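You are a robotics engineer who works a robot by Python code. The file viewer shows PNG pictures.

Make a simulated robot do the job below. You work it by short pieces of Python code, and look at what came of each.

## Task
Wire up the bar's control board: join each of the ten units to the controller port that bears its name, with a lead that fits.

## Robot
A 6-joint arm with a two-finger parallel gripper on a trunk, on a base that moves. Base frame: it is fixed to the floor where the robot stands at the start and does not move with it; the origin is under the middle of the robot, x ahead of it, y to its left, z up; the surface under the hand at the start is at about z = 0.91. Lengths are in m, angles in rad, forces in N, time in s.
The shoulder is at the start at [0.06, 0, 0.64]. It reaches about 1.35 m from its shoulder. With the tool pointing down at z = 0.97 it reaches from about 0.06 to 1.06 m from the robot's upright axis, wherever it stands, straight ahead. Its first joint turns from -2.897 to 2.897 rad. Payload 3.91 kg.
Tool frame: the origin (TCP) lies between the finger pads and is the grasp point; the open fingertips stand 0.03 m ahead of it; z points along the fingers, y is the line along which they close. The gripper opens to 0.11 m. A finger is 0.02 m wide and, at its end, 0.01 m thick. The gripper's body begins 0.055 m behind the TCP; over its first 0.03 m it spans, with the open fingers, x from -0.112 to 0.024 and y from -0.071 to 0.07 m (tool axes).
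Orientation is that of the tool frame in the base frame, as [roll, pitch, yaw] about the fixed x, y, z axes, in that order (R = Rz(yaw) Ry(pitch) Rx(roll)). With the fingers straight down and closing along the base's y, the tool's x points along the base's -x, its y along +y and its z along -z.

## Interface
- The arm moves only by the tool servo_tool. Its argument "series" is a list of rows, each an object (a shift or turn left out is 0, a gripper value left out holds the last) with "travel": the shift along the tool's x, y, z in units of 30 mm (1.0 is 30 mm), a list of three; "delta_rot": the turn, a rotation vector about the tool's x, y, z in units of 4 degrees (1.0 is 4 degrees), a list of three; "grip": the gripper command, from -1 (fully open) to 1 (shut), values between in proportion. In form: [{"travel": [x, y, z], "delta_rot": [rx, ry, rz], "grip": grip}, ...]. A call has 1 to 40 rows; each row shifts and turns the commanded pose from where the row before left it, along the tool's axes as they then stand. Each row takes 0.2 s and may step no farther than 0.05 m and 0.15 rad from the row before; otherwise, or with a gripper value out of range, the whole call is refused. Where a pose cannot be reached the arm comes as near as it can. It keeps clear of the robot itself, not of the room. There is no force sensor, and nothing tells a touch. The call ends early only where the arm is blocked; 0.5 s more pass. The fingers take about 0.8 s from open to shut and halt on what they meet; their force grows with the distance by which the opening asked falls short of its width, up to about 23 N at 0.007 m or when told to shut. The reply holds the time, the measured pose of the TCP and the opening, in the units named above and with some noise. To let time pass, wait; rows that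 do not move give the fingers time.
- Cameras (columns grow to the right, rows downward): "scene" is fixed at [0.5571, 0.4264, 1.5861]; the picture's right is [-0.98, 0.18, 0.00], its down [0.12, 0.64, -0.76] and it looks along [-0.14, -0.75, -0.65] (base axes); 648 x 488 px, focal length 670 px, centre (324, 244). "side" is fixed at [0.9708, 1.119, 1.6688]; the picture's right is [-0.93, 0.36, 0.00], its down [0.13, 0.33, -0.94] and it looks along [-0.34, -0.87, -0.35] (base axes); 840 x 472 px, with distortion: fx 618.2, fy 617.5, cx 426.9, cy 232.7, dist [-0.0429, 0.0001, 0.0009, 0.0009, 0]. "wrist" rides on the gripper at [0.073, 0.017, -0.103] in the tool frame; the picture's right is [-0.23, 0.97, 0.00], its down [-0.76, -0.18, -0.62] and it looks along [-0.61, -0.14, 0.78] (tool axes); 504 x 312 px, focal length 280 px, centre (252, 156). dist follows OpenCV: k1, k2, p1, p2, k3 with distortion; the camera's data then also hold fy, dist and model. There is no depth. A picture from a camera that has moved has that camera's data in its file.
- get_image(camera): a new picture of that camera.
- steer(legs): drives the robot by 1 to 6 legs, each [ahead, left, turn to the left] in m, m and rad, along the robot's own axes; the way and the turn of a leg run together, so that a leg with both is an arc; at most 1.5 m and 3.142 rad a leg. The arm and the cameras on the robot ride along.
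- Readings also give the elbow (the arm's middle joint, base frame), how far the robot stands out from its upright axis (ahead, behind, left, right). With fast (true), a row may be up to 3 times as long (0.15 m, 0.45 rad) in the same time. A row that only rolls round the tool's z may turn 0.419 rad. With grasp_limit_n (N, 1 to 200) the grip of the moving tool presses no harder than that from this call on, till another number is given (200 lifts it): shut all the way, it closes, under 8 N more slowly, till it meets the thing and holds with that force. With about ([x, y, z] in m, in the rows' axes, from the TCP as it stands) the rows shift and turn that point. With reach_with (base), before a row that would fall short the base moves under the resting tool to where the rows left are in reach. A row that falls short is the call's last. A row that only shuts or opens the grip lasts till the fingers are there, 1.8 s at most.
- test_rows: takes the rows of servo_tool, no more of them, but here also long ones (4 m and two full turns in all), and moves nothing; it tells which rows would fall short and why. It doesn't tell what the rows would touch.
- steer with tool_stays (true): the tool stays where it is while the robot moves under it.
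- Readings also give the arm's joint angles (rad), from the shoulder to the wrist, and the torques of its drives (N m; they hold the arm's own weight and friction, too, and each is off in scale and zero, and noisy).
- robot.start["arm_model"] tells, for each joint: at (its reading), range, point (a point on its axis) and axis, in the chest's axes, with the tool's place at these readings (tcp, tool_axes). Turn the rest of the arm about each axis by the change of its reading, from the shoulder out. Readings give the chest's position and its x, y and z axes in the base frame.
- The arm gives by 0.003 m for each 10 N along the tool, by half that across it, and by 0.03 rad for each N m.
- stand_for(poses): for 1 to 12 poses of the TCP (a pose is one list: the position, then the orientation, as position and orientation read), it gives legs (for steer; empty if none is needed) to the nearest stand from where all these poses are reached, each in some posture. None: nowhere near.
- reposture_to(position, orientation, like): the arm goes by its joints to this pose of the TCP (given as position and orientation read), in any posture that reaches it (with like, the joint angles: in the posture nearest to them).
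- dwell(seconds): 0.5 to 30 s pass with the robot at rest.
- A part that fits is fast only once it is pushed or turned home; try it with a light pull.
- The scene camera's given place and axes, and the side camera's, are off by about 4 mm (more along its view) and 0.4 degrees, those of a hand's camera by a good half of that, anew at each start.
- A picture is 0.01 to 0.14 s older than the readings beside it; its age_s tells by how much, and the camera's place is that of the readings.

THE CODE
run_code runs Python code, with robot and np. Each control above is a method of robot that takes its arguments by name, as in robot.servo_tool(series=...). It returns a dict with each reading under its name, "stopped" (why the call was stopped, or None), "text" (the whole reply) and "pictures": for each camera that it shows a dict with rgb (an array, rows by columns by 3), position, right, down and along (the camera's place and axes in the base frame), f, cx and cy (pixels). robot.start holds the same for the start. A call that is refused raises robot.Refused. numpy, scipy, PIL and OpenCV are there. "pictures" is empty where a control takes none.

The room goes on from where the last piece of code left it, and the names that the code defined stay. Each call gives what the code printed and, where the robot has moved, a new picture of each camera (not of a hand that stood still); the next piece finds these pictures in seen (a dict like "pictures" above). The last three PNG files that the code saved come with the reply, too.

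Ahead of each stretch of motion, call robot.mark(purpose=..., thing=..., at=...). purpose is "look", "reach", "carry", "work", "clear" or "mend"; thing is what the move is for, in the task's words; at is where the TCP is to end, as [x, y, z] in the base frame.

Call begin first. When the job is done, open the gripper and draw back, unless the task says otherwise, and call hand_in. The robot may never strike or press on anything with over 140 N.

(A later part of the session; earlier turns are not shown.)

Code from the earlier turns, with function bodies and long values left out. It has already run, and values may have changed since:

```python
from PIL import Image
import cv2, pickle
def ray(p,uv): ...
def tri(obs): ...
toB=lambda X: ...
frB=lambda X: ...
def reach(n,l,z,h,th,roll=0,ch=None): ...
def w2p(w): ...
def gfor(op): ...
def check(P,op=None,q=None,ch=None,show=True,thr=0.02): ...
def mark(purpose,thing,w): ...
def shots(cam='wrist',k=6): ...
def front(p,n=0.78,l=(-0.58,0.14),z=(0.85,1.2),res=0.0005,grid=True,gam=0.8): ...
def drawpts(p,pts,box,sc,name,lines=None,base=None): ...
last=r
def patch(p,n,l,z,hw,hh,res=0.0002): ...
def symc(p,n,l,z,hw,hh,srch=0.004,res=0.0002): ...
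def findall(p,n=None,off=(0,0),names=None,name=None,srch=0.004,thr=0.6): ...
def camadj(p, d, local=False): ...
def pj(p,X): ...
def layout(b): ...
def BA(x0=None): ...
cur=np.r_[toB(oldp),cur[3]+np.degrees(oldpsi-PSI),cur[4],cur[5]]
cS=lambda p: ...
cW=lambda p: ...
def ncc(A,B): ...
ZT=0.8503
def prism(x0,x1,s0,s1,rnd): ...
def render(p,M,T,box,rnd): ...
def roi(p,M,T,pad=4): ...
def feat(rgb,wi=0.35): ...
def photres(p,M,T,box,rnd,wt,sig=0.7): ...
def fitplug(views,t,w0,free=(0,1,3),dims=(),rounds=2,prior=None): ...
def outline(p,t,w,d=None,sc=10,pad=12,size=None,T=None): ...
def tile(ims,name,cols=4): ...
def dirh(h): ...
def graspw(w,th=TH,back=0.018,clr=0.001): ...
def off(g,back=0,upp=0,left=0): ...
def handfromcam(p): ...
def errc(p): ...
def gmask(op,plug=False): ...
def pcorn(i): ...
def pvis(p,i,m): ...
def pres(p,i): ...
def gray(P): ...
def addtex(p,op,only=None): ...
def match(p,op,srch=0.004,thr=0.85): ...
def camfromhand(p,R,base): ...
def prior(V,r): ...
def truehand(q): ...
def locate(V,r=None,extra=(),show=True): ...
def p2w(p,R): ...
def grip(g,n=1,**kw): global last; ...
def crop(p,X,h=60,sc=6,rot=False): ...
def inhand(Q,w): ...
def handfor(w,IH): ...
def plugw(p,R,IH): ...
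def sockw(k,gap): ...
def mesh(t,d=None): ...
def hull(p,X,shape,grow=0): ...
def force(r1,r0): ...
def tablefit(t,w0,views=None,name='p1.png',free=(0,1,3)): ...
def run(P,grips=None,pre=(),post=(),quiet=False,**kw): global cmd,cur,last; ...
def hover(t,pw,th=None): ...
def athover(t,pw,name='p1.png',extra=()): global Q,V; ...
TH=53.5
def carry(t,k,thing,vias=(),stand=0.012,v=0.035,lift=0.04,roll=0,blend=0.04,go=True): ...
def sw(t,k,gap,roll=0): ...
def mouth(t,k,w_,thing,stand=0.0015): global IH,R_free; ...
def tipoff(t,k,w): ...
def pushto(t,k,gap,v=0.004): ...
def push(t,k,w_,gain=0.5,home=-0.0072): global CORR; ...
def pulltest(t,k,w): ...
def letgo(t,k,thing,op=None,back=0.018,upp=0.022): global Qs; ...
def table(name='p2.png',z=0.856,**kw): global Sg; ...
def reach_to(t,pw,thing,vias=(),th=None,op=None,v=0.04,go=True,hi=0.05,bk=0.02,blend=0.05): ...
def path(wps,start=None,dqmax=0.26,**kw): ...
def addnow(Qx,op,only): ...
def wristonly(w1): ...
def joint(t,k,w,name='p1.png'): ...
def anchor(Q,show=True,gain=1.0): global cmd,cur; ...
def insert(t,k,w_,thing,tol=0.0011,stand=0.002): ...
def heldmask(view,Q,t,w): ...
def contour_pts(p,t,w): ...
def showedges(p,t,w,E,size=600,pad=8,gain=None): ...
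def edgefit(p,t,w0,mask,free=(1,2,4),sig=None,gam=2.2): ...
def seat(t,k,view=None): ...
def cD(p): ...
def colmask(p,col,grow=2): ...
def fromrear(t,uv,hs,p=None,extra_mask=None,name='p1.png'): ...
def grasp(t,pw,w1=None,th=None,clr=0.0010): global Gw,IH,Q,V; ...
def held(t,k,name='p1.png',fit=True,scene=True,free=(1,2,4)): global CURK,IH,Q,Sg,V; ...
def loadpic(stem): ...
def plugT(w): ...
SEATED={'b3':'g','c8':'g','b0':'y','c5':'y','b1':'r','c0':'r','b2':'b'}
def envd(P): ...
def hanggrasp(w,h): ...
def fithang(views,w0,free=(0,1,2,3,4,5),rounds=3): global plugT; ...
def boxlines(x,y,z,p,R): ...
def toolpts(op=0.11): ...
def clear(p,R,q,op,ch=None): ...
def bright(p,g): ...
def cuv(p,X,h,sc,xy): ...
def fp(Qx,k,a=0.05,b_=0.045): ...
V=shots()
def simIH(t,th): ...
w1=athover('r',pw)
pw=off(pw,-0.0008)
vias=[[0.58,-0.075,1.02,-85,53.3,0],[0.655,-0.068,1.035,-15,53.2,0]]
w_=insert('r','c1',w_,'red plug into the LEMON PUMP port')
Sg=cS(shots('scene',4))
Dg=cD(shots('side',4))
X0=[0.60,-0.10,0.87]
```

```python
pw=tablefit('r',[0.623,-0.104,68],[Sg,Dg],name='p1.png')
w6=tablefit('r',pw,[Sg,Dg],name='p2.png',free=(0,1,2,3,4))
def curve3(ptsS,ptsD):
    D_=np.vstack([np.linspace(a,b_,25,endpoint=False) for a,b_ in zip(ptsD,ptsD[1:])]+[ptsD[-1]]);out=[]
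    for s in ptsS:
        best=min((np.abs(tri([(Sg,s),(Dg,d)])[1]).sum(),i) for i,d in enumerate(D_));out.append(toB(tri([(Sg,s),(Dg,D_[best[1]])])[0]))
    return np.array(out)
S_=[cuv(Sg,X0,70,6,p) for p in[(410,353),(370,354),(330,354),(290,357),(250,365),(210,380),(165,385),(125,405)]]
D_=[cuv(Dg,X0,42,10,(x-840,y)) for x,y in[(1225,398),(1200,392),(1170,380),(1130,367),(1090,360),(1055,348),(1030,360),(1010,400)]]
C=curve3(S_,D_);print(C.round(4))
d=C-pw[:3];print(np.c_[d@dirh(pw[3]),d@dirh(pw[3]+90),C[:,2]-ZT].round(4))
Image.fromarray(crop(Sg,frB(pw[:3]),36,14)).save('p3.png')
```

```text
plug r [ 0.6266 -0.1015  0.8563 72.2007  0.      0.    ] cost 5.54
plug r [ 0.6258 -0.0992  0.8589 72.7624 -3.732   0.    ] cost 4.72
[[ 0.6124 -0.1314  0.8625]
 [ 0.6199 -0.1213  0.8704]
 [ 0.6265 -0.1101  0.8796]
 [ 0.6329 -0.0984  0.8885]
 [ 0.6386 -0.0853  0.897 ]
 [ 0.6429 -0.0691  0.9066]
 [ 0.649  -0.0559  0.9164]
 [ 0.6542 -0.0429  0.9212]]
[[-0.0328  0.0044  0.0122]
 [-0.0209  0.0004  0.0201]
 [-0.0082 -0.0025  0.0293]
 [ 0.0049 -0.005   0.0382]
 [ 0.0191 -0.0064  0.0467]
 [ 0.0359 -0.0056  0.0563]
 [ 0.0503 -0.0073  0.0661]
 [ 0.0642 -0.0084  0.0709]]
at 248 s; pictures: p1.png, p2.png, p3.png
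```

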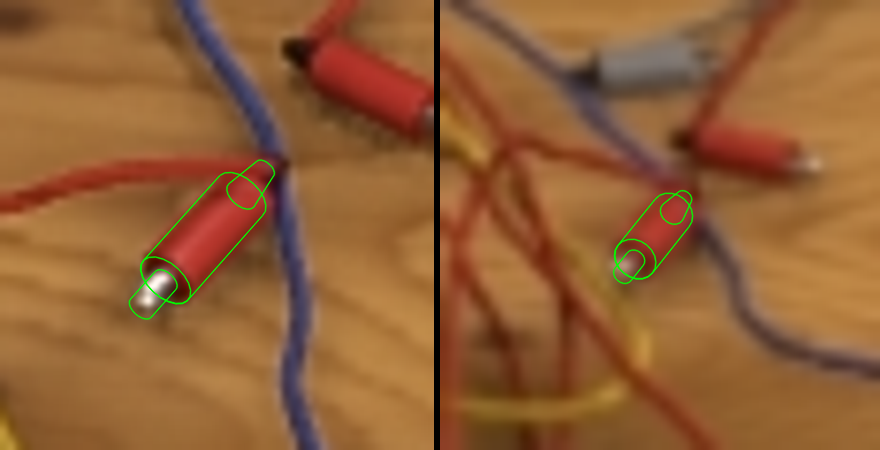

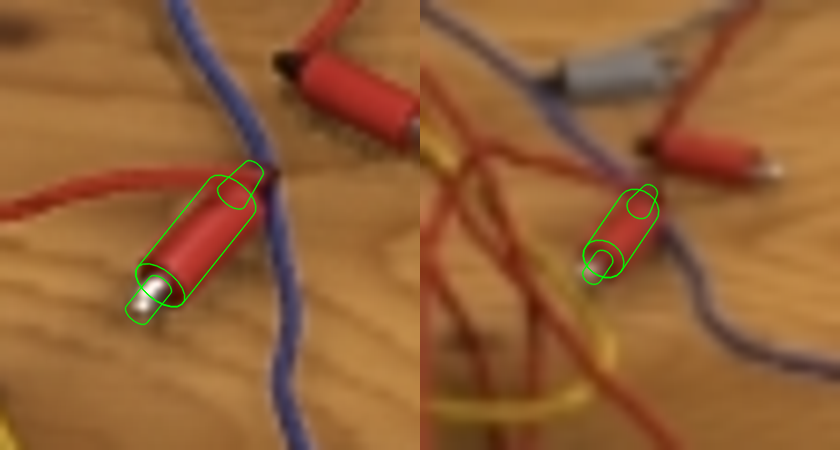

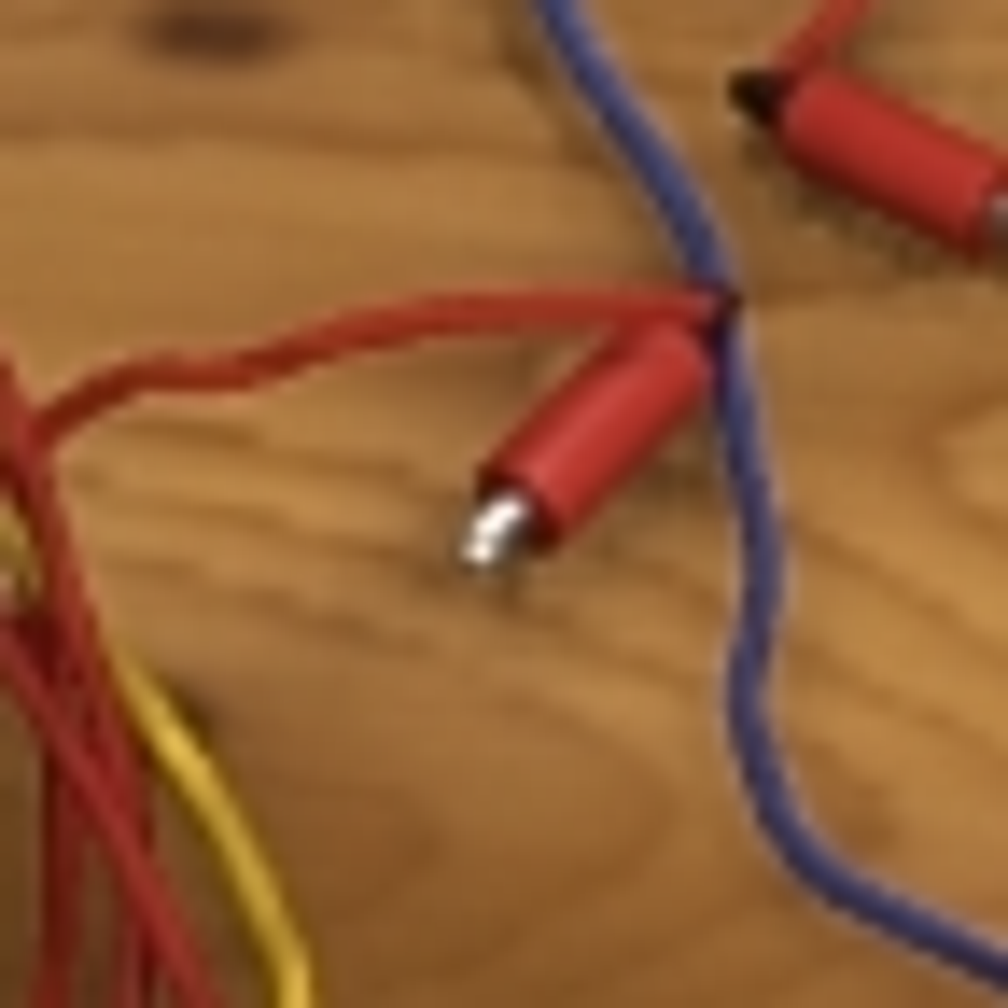

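```python
PC=np.array([0.6268,-0.1098,0.898,-116,0,0])
P=path([[0.66,-0.085,1.05,-15,40,0],[0.615,-0.112,1.0,-100,5,0],off(PC,0,0.05),off(PC,0,0.022)],v=0.04,blend=0.04);res=check(P,thr=0.03)
P2=path([PC],start=P[-1]);check(P2,q=res[3],thr=0.04)
assert res[0]>0.05 and min([v[0] for v in res[2].values()]+[1])>0.008
mark('reach','red lead of the LEMON PUMP',PC);run(P)
V=shots();Q=locate(V)
im=Q['rgb'].copy();uv=pj(Q,frB(C));im=cv2.resize(im,None,fx=2.5,fy=2.5,interpolation=cv2.INTER_CUBIC)
for u in uv: cv2.circle(im,tuple(((u+0.5)*2.5).astype(int)),3,(0,255,0),-1)
Image.fromarray(im[::-1,::-1]).save('p1.png')
```

```text
rows 21 jmargin 0.58 dq 0.18 q [ 0.59  0.    0.    1.85 -0.    1.29  1.8 ] {('fing', 'plugc1'): (0.0257, 0)}
rows 2 jmargin 0.68 dq 0.02 q [ 0.59  0.01  0.    1.88 -0.    1.25  1.8 ] {('fing', 'table'): (0.0177, 1)}
t 252.7 cur [   0.6268   -0.1098    0.92   -116.        0.        0.    ] err mm [-0.3 -1.2 -0.2] deg [-0.27 -0.16 -0.  ] op 0.02
locate: no features
at 253 s; pictures: scene, wrist, side, p1.png
```

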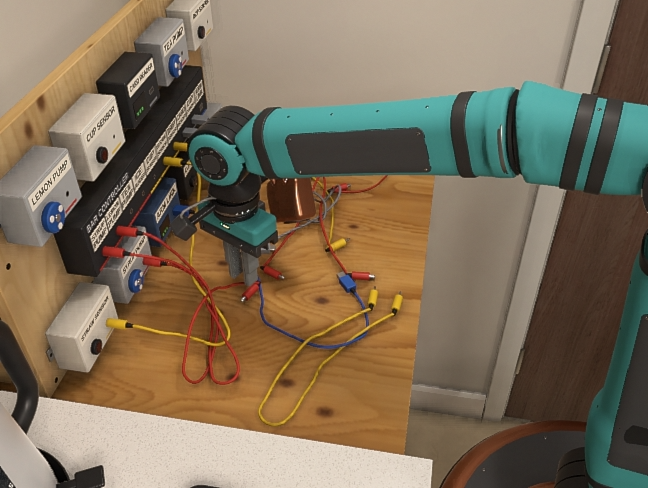

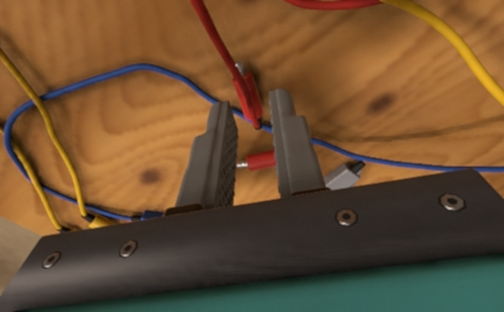

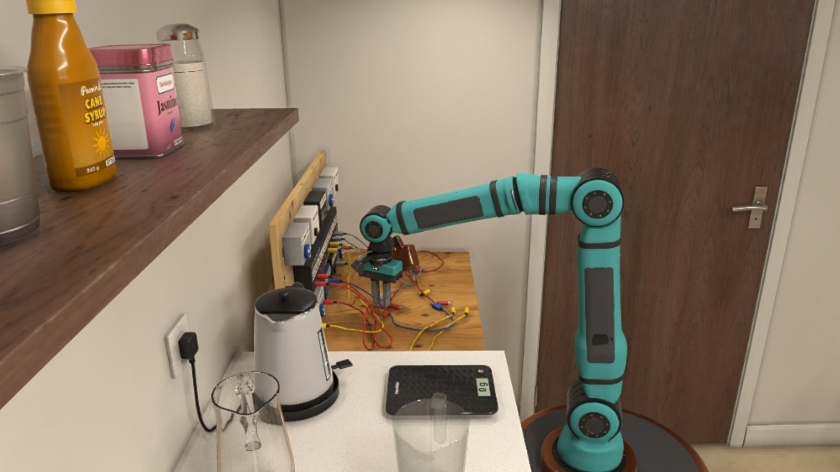

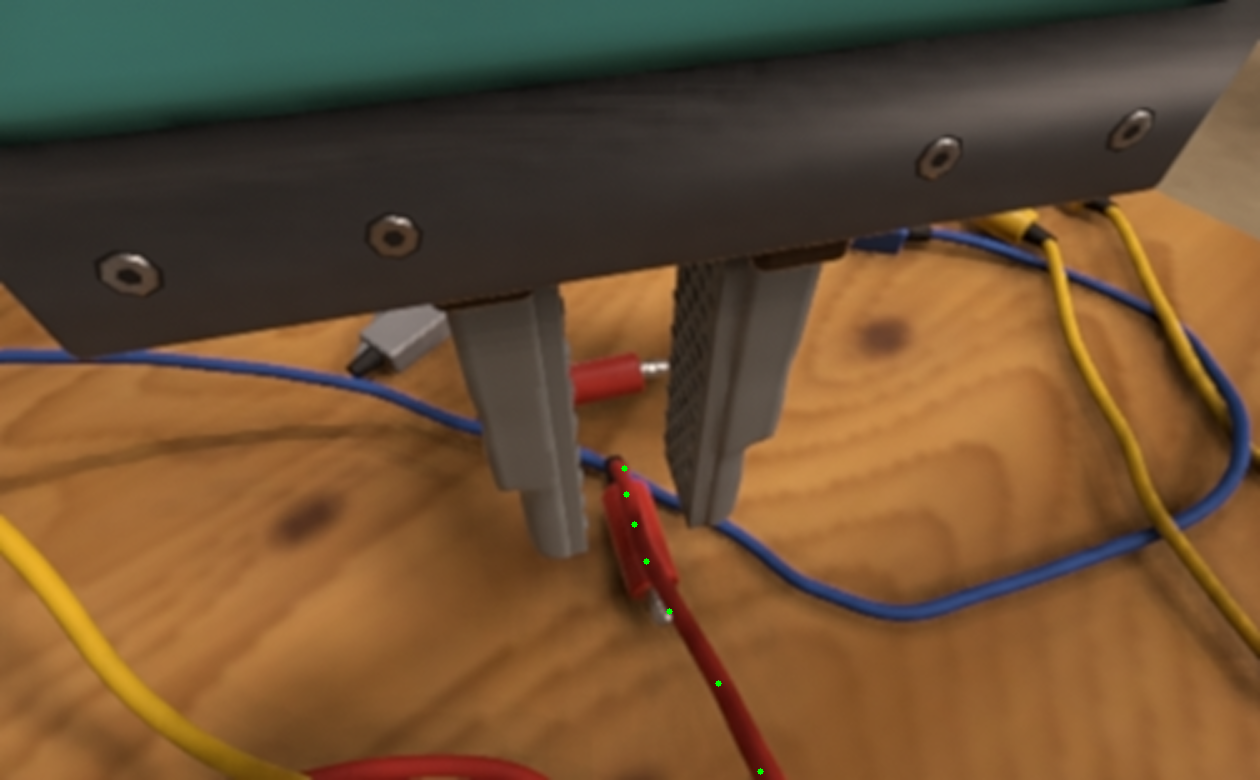

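```python
run(path([PC],v=0.015),post=[{},{'grip':1.0}])
assert 0.002<last['opening']<0.006
mark('carry','red lead of the LEMON PUMP',[0.5535,-0.0705,0.893])
P=path([[0.618,-0.108,0.943,-118,0,0],[0.535,-0.107,0.941,-135,0,0]],v=0.018,blend=0.015);check(P);run(P)
table();Dg=cD(shots('side',4))
X0=[0.60,-0.08,0.89]
tile([crop(Sg,frB(X0),100,4),crop(Dg,frB(X0),57,7)],'p3.png',2)
```

```text
t 254.7 cur [   0.6268   -0.1098    0.898  -116.        0.        0.    ] err mm [ 2.2 -0.7 -0.1] deg [-0.22 -0.06  0.11] op 0.0033
rows 10 jmargin 0.60 dq 0.05 q [ 0.63 -0.16  0.    1.97 -0.    1.33  2.1 ] {}
t 257.2 cur [   0.535   -0.107    0.941 -135.       0.       0.   ] err mm [ 0.7  1.2 -1.4] deg [-0.23 -0.23  0.03] op 0.0033
at 257 s; pictures: scene, wrist, side, p2.png, p3.png
```

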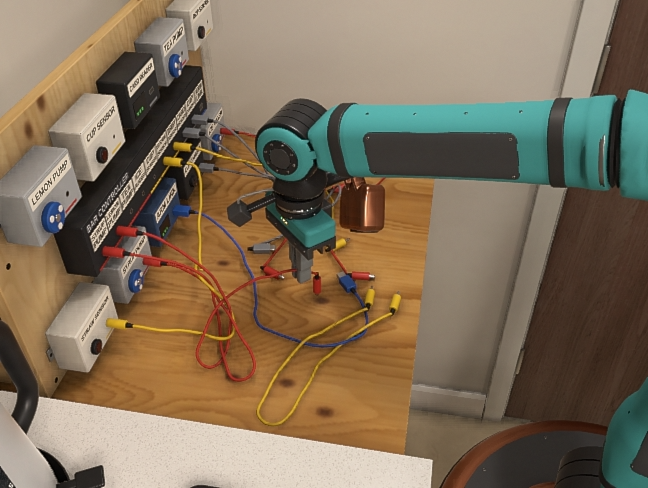

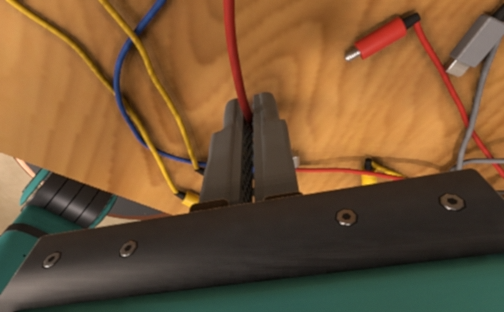

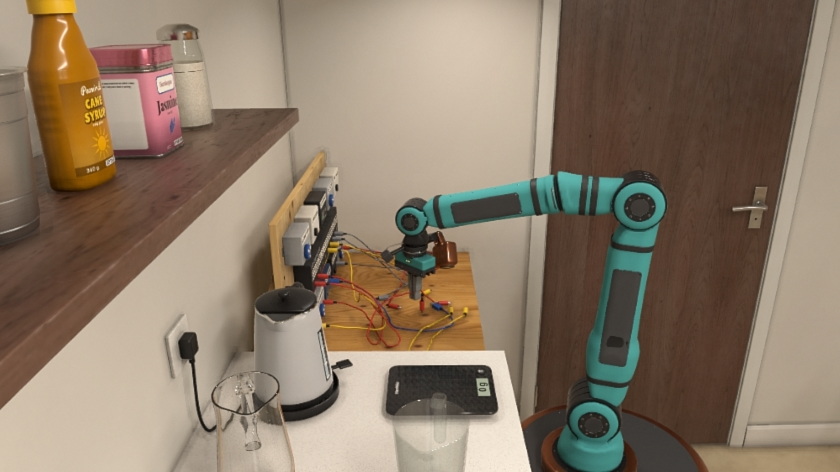

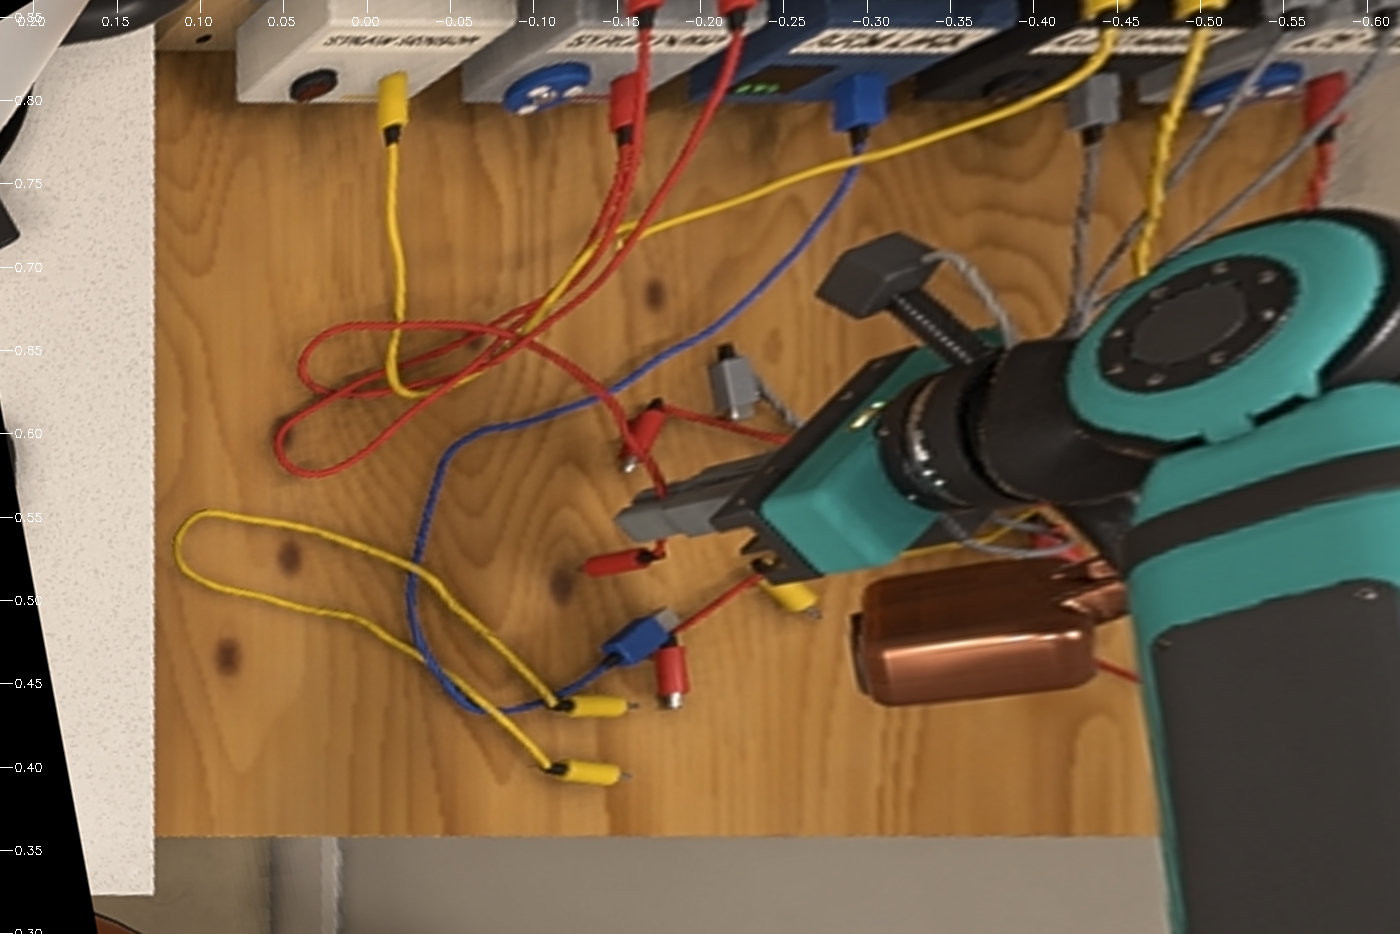

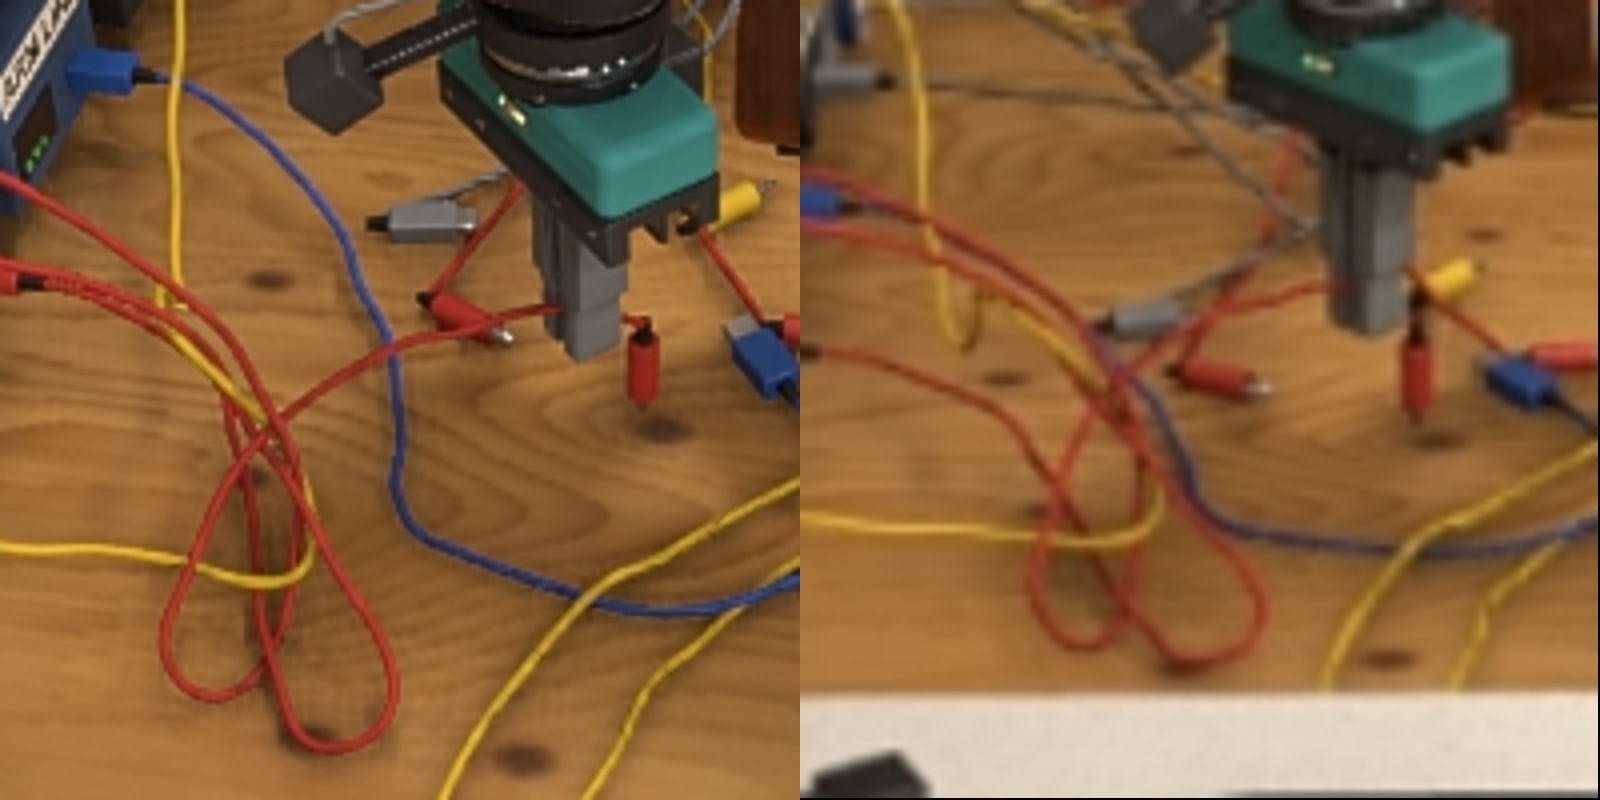

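```python
b=dirh(58);c0_=cur.copy()
def W_(back,z): w=c0_.copy();w[:3]+=b*back;w[2]=z;return w
P=path([W_(0.004,0.928),W_(0.022,0.920),W_(0.040,0.903),W_(0.050,0.891)],v=0.014,blend=0.006);check(P);run(P)
mark('clear','red lead of the LEMON PUMP',W_(0.045,0.925))
P=path([W_(0.045,0.925)],v=0.02);run(P,pre=[{'grip':gfor(0.022)}])
table();Dg=cD(shots('side',4));V=shots();Q=locate(V)
X0=[0.56,-0.10,0.87]
tile([crop(Sg,frB(X0),66,6),crop(Dg,frB(X0),40,10)],'p3.png',2)
```

```text
rows 8 jmargin 0.55 dq 0.02 q [ 0.53 -0.11  0.    2.02 -0.    1.23  2.19] {('fing', 'table'): (0.0107, 7)}
t 259.6 cur [   0.5615   -0.0646    0.891  -135.        0.        0.    ] err mm [ 2.3  0.2 -0.5] deg [-0.23 -0.23  0.03] op 0.0033
t 261.3 cur [   0.5588   -0.0688    0.925  -135.        0.        0.    ] err mm [ 2.5  1.6 -1.9] deg [-0.27 -0.19  0.09] op 0.0224
locate: no features
at 261 s; pictures: scene, wrist, side, p2.png, p3.png
```

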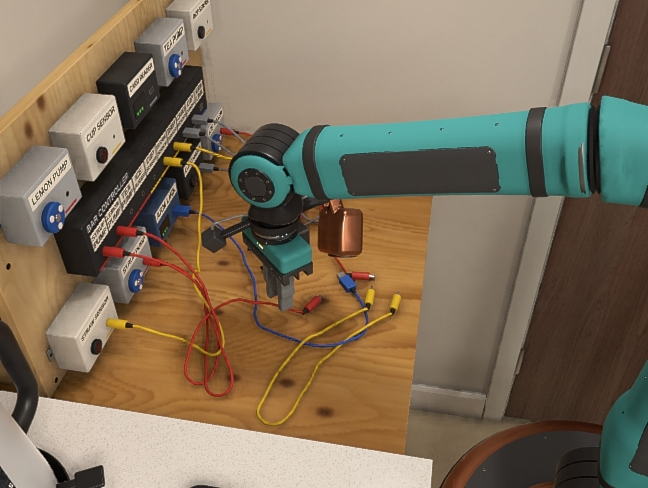

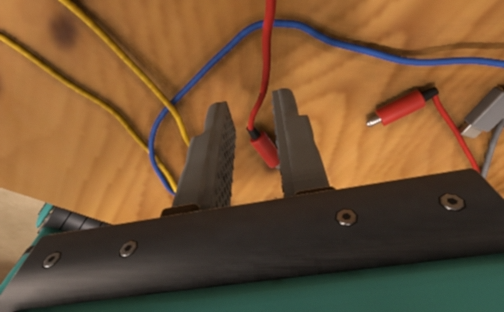

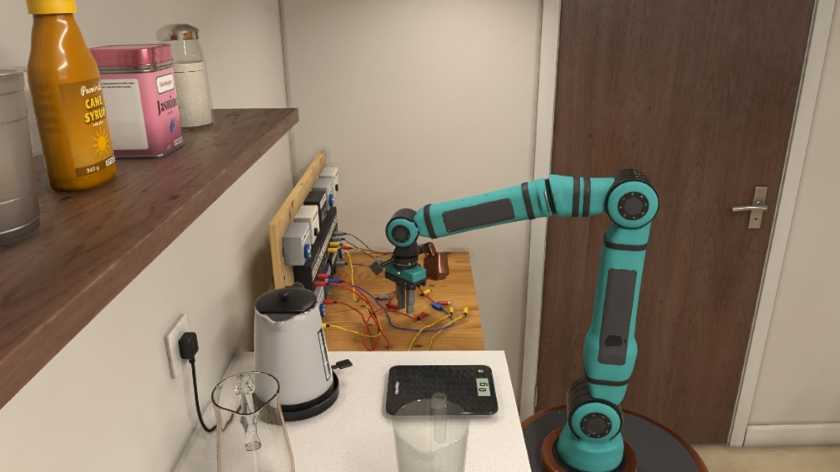

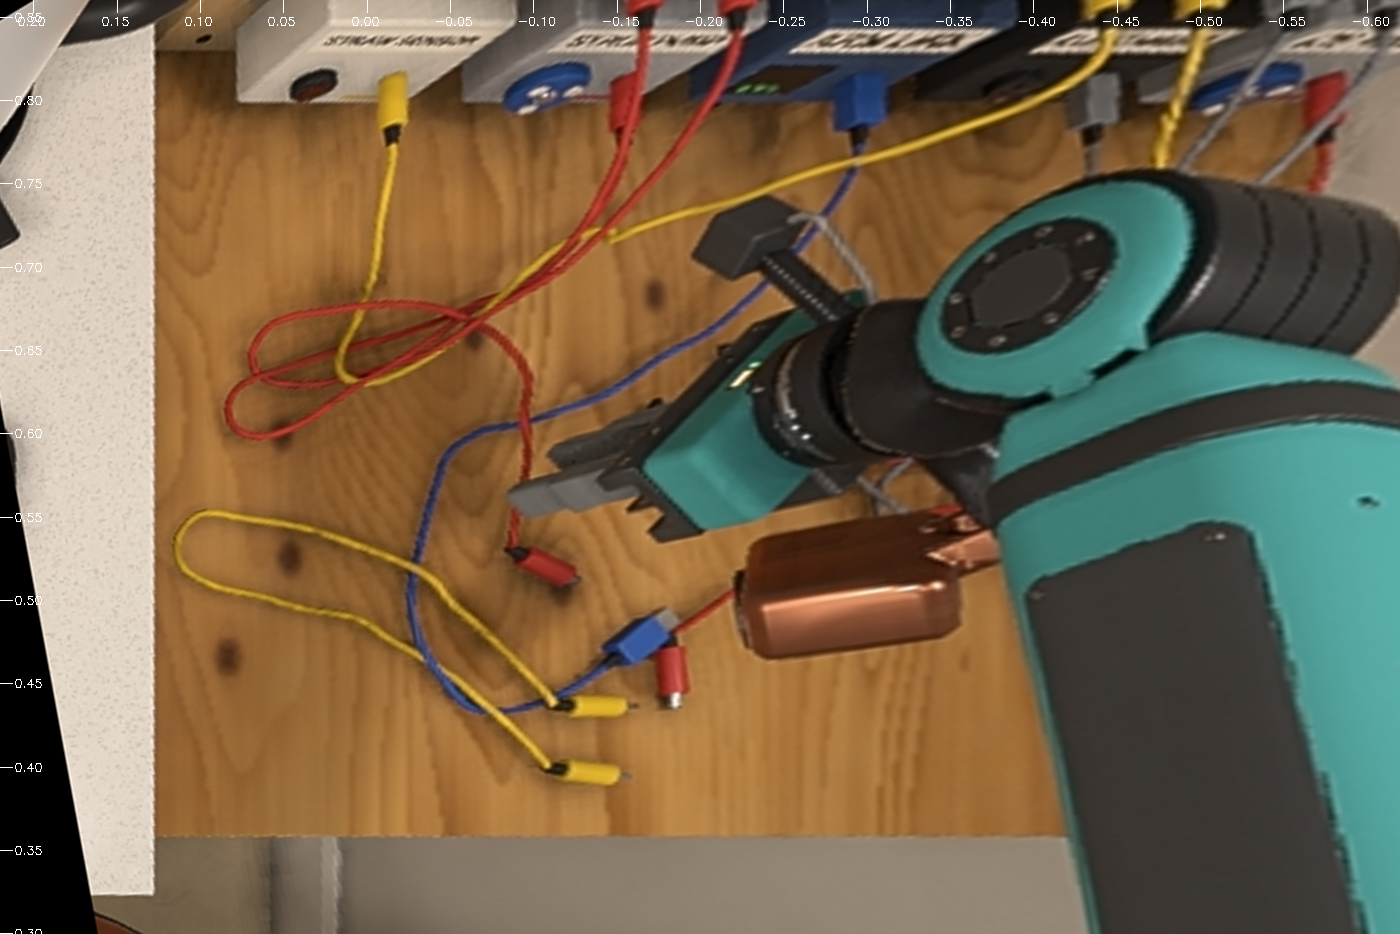

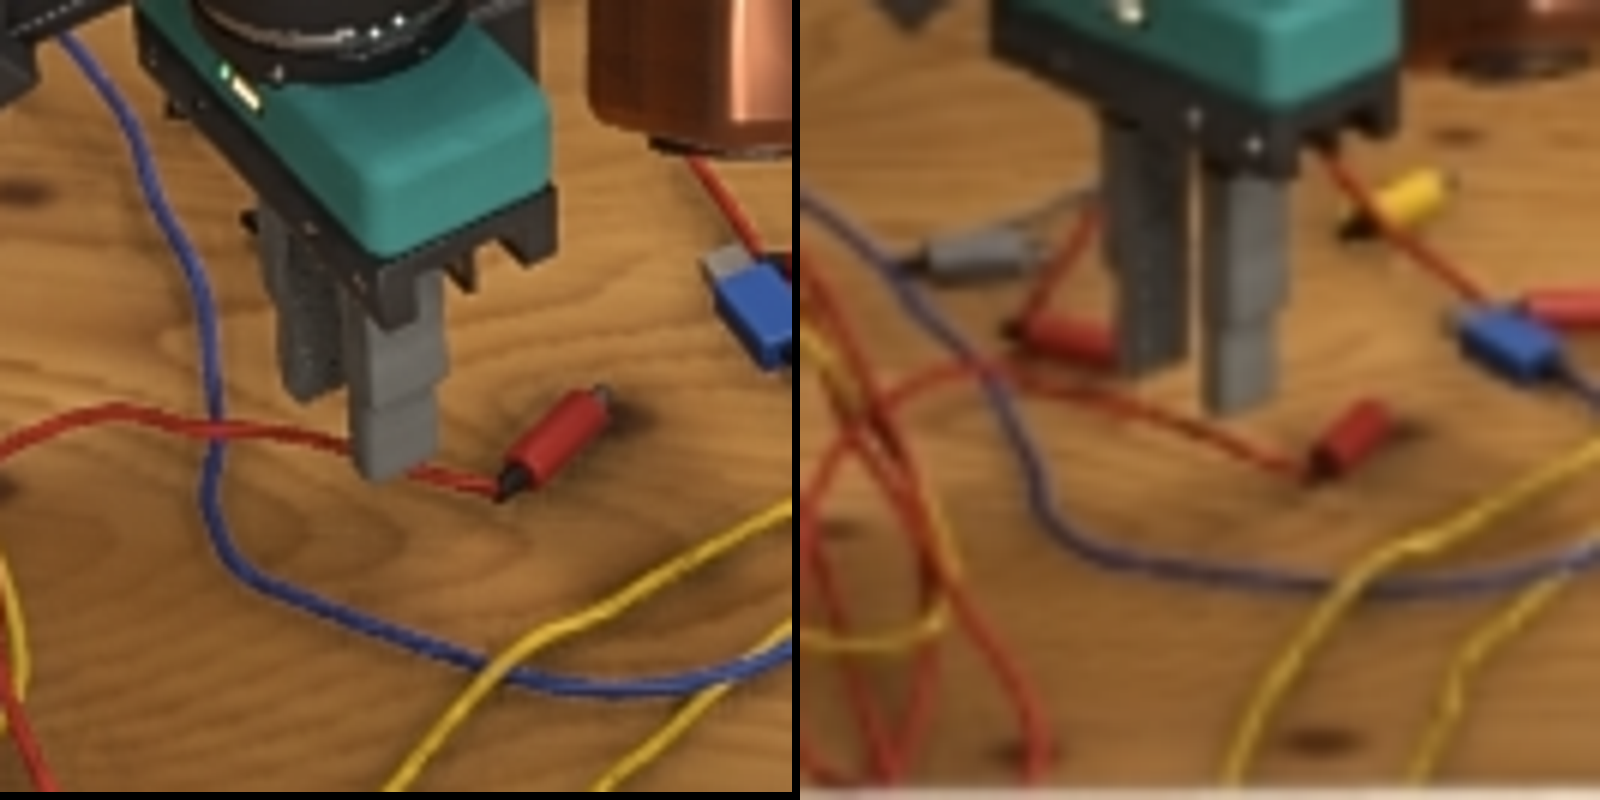

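```python
def graspw(w,th=TH,back=None,clr=0.001):
    t=np.radians(th);back=max(0.018,0.0045+0.02*np.cos(t)) if back is None else back
    p=np.array(w[:3])-dirh(w[3])*(back+0.03*np.sin(t)-0.01*np.cos(t));p[2]=ZT+clr+0.03*np.cos(t)+0.01*np.sin(t)
    return np.r_[p,w[3],th,0]
Q['mask']=gmask(last['opening'])
pw=tablefit('r',[0.515,-0.119,-117],[Sg,Dg,Q],name='p1.png')
w6=tablefit('r',pw,[Sg,Dg,Q],name='p2.png',free=(0,1,2,3,4))
for th in (45,30,25,20):
    ih=simIH('r',th);A=handfor(sockw('t0',-0.001),ih);q,e=reach(*A[:5]);p,R=w2p(A);c=clear(p,R,q,0.012)
    B_=toB(toolpts(0.012)['brown']@R.T+p);i=B_[:,0].argmax()
    print(th,A.round(3),q.round(2),'brown front',B_[i].round(3),'lowest',B_[B_[:,2].argmin()].round(3),{k:round(float(v),4) for k,v in c.items() if v<0.02})
Image.fromarray(crop(Sg,frB([0.82,-0.1,1.17]),130,4) if False else Sg['rgb'][0:260,0:260]).resize((1040,1040),Image.BICUBIC).save('p3.png')
```

```text
plug r [   0.5141   -0.1179    0.8563 -117.7492    0.        0.    ] cost 1.72
plug r [   0.5141   -0.1177    0.8562 -117.9395   -0.8311    0.    ] cost 1.73
45 [ 0.756  0.019  1.142  0.    44.7    0.   ] [ 0.37 -0.06  0.    1.62  0.    0.8  -0.  ] brown front [0.792 0.03  1.255] lowest [ 0.756 -0.029  1.223] {('fing', 'board'): 0.0035, ('fing', 'knobs'): 0.006}
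30 [ 0.761  0.019  1.145  0.    29.7    0.   ] [ 0.37  0.03  0.    1.46 -0.    1.14 -0.  ] brown front [0.825 0.03  1.245] lowest [ 0.781 -0.029  1.223] {('fing', 'board'): 0.0035, ('fing', 'knobs'): 0.006}
25 [ 0.763  0.019  1.145  0.    24.7    0.   ] [ 0.37  0.06  0.    1.41 -0.    1.24 -0.  ] brown front [0.835 0.03  1.239] lowest [ 0.79  -0.029  1.222] {('fing', 'board'): 0.0035, ('fing', 'knobs'): 0.006}
20 [ 0.765  0.019  1.146  0.    19.7    0.   ] [ 0.37  0.1   0.    1.35 -0.    1.35 -0.  ] brown front [0.845 0.03  1.233] lowest [ 0.799 -0.029  1.219] {('fing', 'board'): 0.0035, ('fing', 'knobs'): 0.006, ('body', 'board'): 0.0197, ('brown', 'board'): 0.0193}
at 261 s; pictures: p1.png, p2.png, p3.png
```

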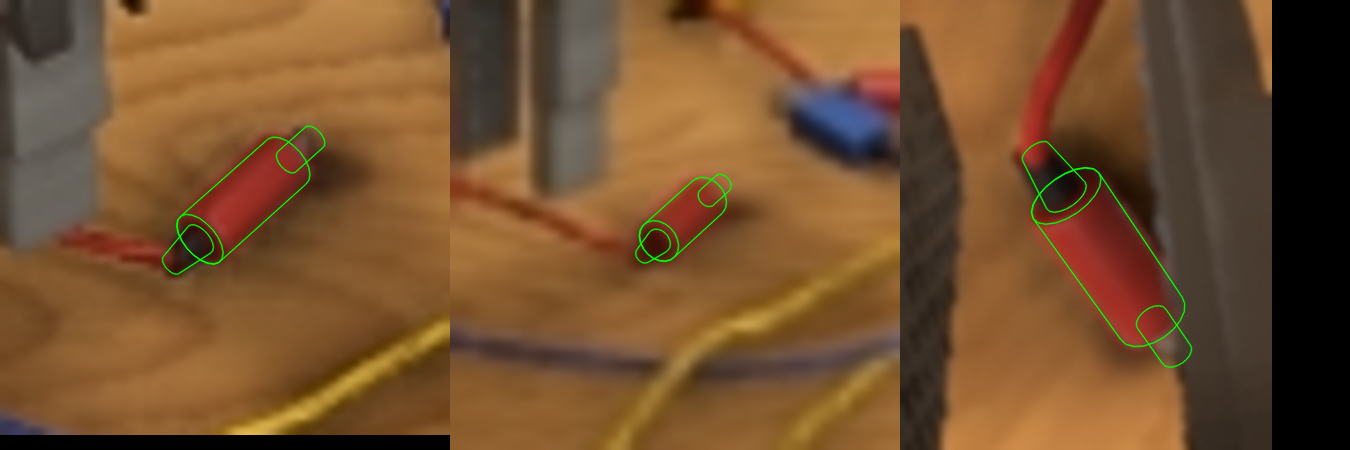

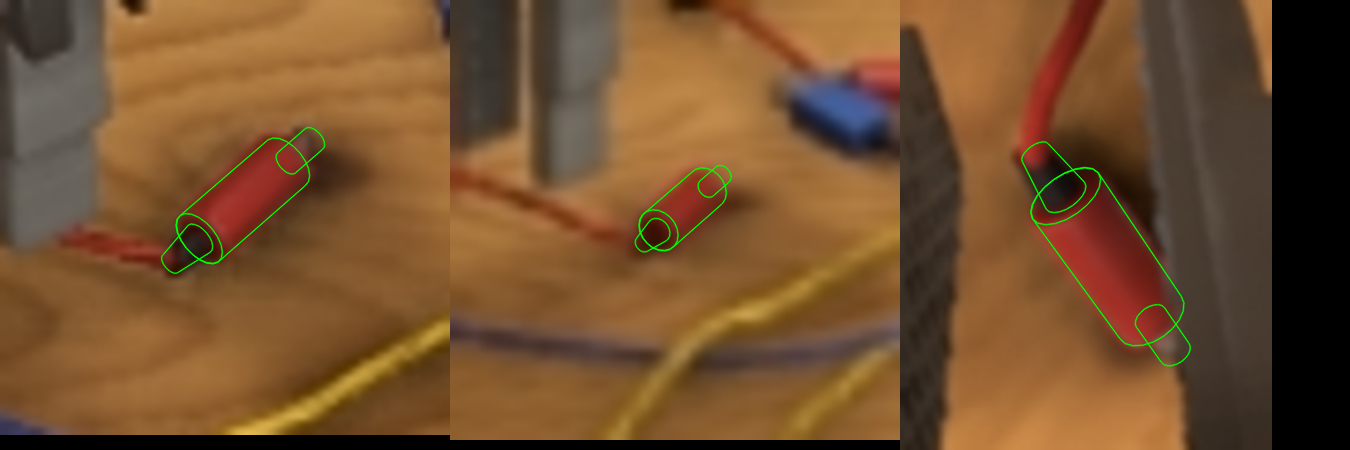

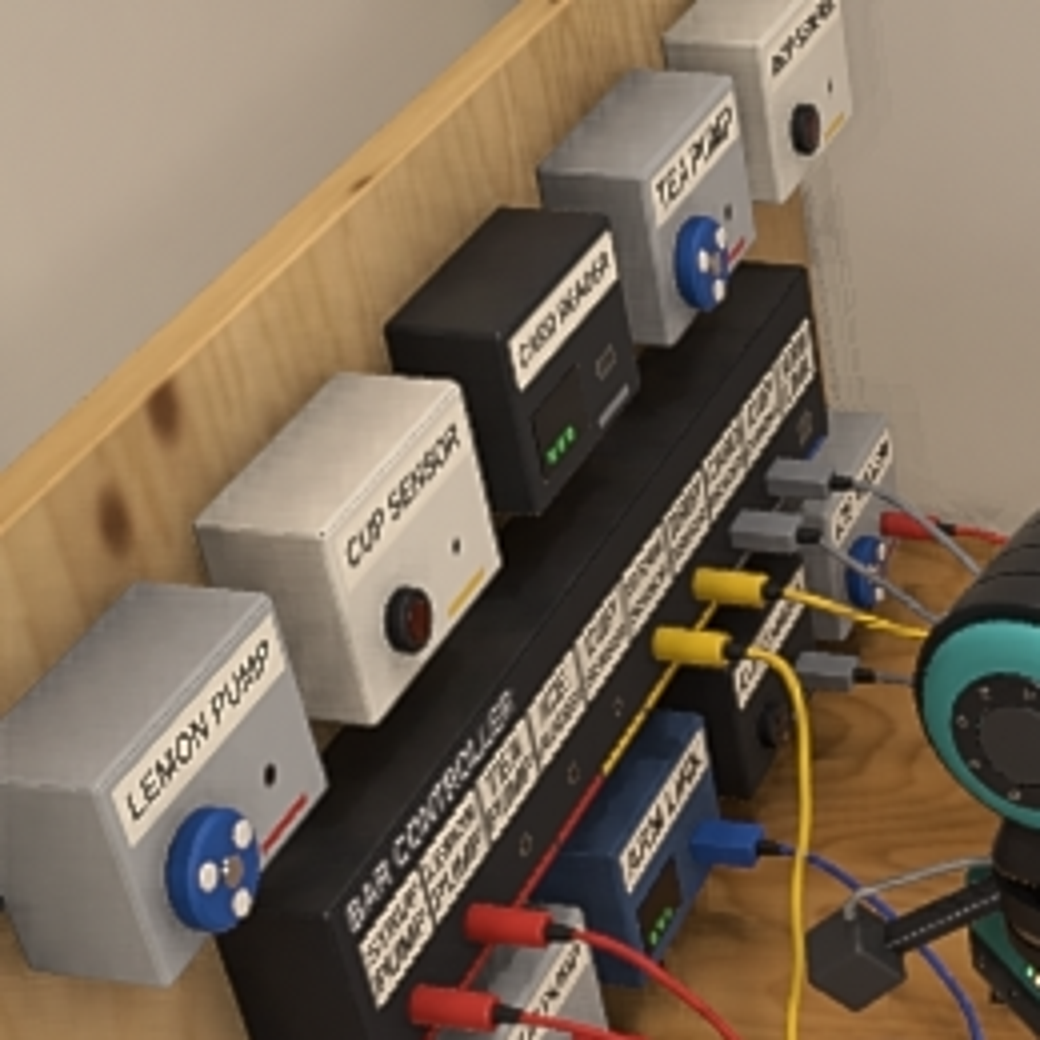

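```python
def hitn(p,uv,n):
    r=toB(rayd(p,uv)) if 'rayd' in globals() else toB(ray(p,uv));o=toB(p['position']);return o+r*(n-o[0])/r[0]
print('board top',[hitn(Sg,np.array(u)/4-0.5,0.838).round(3) for u in[(300,262),(60,470),(560,20)]], hitn(Sg,np.array([385,330])/4-0.5,0.838).round(3))
TH=45
G,Hv=hover('r',pw);P=path([off(Hv,0.012,0.02),Hv],v=0.03,blend=0.02);res=check(P,op=0.0224,thr=0.018)
assert res[0]>0.05 and min([v[0] for v in res[2].values()]+[1])>0.008
mark('reach','red plug for the LEMON PUMP unit',G);run(P)
w1=athover('r',pw)
```

```text
board top [array([ 0.838, -0.145,  1.203]), array([0.838, 0.   , 1.207]), array([ 0.838, -0.361,  1.202])] [ 0.838 -0.185  1.159]
rows 10 jmargin 0.38 dq 0.09 q [ 0.32 -0.02  0.    2.04 -0.66  1.59  2.25] {}
t 263.7 cur [   0.5331   -0.0818    0.8976 -117.7492   45.        0.    ] err mm [0.1 0.1 0.3] deg [ 0.09 -0.26  0.16] op 0.0224
locate: no features
wrist fit: along 4.8 left -0.4 mm, heading -116.4 (1.4) cost 3.77 | hand-cmd [-0.2 -0.   0.1]
at 264 s; pictures: scene, wrist, side, p1.png
```

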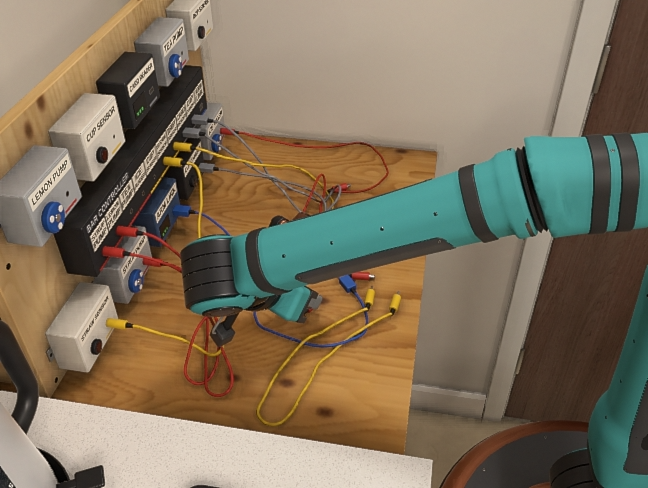

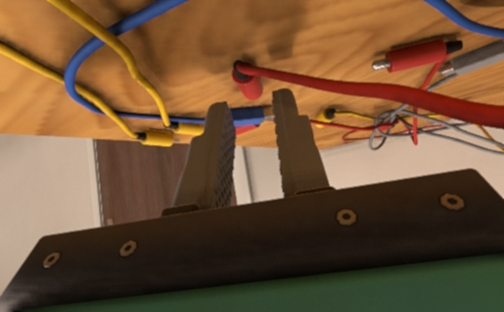

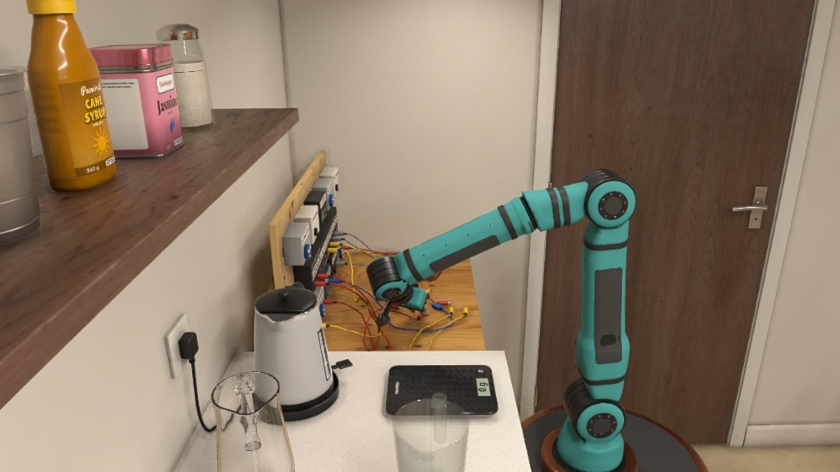

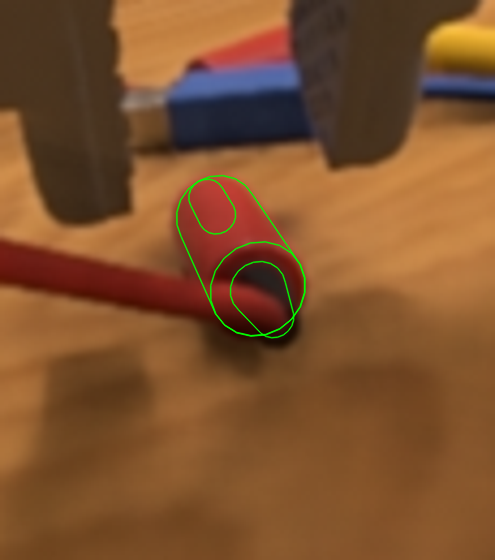

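```python
w2,_,c_=fitplug([Q],'r',pw,free=(2,4),rounds=2);print(w2-pw,c_)
tile([outline(Q,'r',x,size=560,pad=25)[::-1,::-1] for x in(pw,w2)],'p1.png',2)
```

```text
[ 0.      0.      0.0015  0.     -0.7508  0.    ] 4.134530016310317
at 264 s; pictures: p1.png
```

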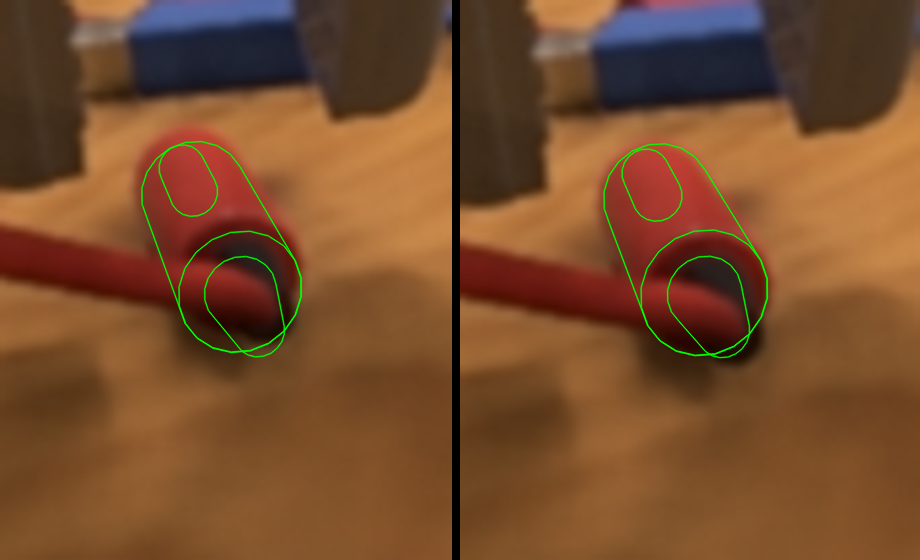

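```python
grasp('r',pw,w1)
vias=[[0.60,-0.045,1.03,-70,45,0],[0.675,0.012,1.135,-10,45,0]]
P=carry('r','t0','',vias=vias,lift=0.06,go=False,stand=0.016)
carry('r','t0','red plug for the LEMON PUMP unit',vias=vias,lift=0.06,v=0.03,stand=0.016)
w_=held('r','t0')
table()
Image.fromarray(V['rgb'][::-1,::-1]).resize((1260,780),Image.BICUBIC).save('p3.png')
```

```text
height corr 0.5 mm
rows 4 jmargin 0.42 dq 0.02 q [ 0.33 -0.02  0.    2.07 -0.67  1.55  2.25] {}
t 265.4 cur [   0.5289   -0.0887    0.8801 -116.78     45.        0.    ] err mm [ 1.   0.2 -0.2] deg [ 0.11 -0.08 -0.06] op 0.012
locate: no features
in hand [-0.0076  0.0006  0.0388] opening 0.012
rows 21 jmargin 0.39 dq 0.20 q [ 0.37 -0.1   0.    1.66  0.    0.8  -0.  ] {}
rows 22 jmargin 0.39 dq 0.20 q [ 0.37 -0.1   0.    1.66  0.    0.8  -0.  ] {('fing', 'table'): (0.0115, 0)}
t 270.4 cur [ 0.7301  0.0187  1.1423 -0.     44.7     0.    ] err mm [ 1.2 -0.1 -1.3] deg [-0.31  0.24 -0.17] op 0.012
locate: 17 feats, med 0.10 px, shift from readings [-0.6 -0.7 -0.2] [ 0.01  0.11 -0.  ]
shading fit [ 0.   -0.19 -0.23  0.    0.24  0.  ] cost 2.63
edge fit    [0.   0.07 0.21 0.   0.69 0.  ] {'front': 1, 'rear': 7, 'rel': 16} 0.12
edge fit    [0.   0.17 0.11 0.   0.02 0.  ] {'front': 6, 'rear': 6, 'rel': 16} 0.42
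gap of body 24.3 mm; tip off socket l,z [-0.1 -1.4] yaw,pitch,roll [-0.06  0.12 -0.27] | hand-cmd [ 0.8 -0.  -1.4]
at 270 s; pictures: scene, wrist, side, p1.png, p2.png, p3.png
```

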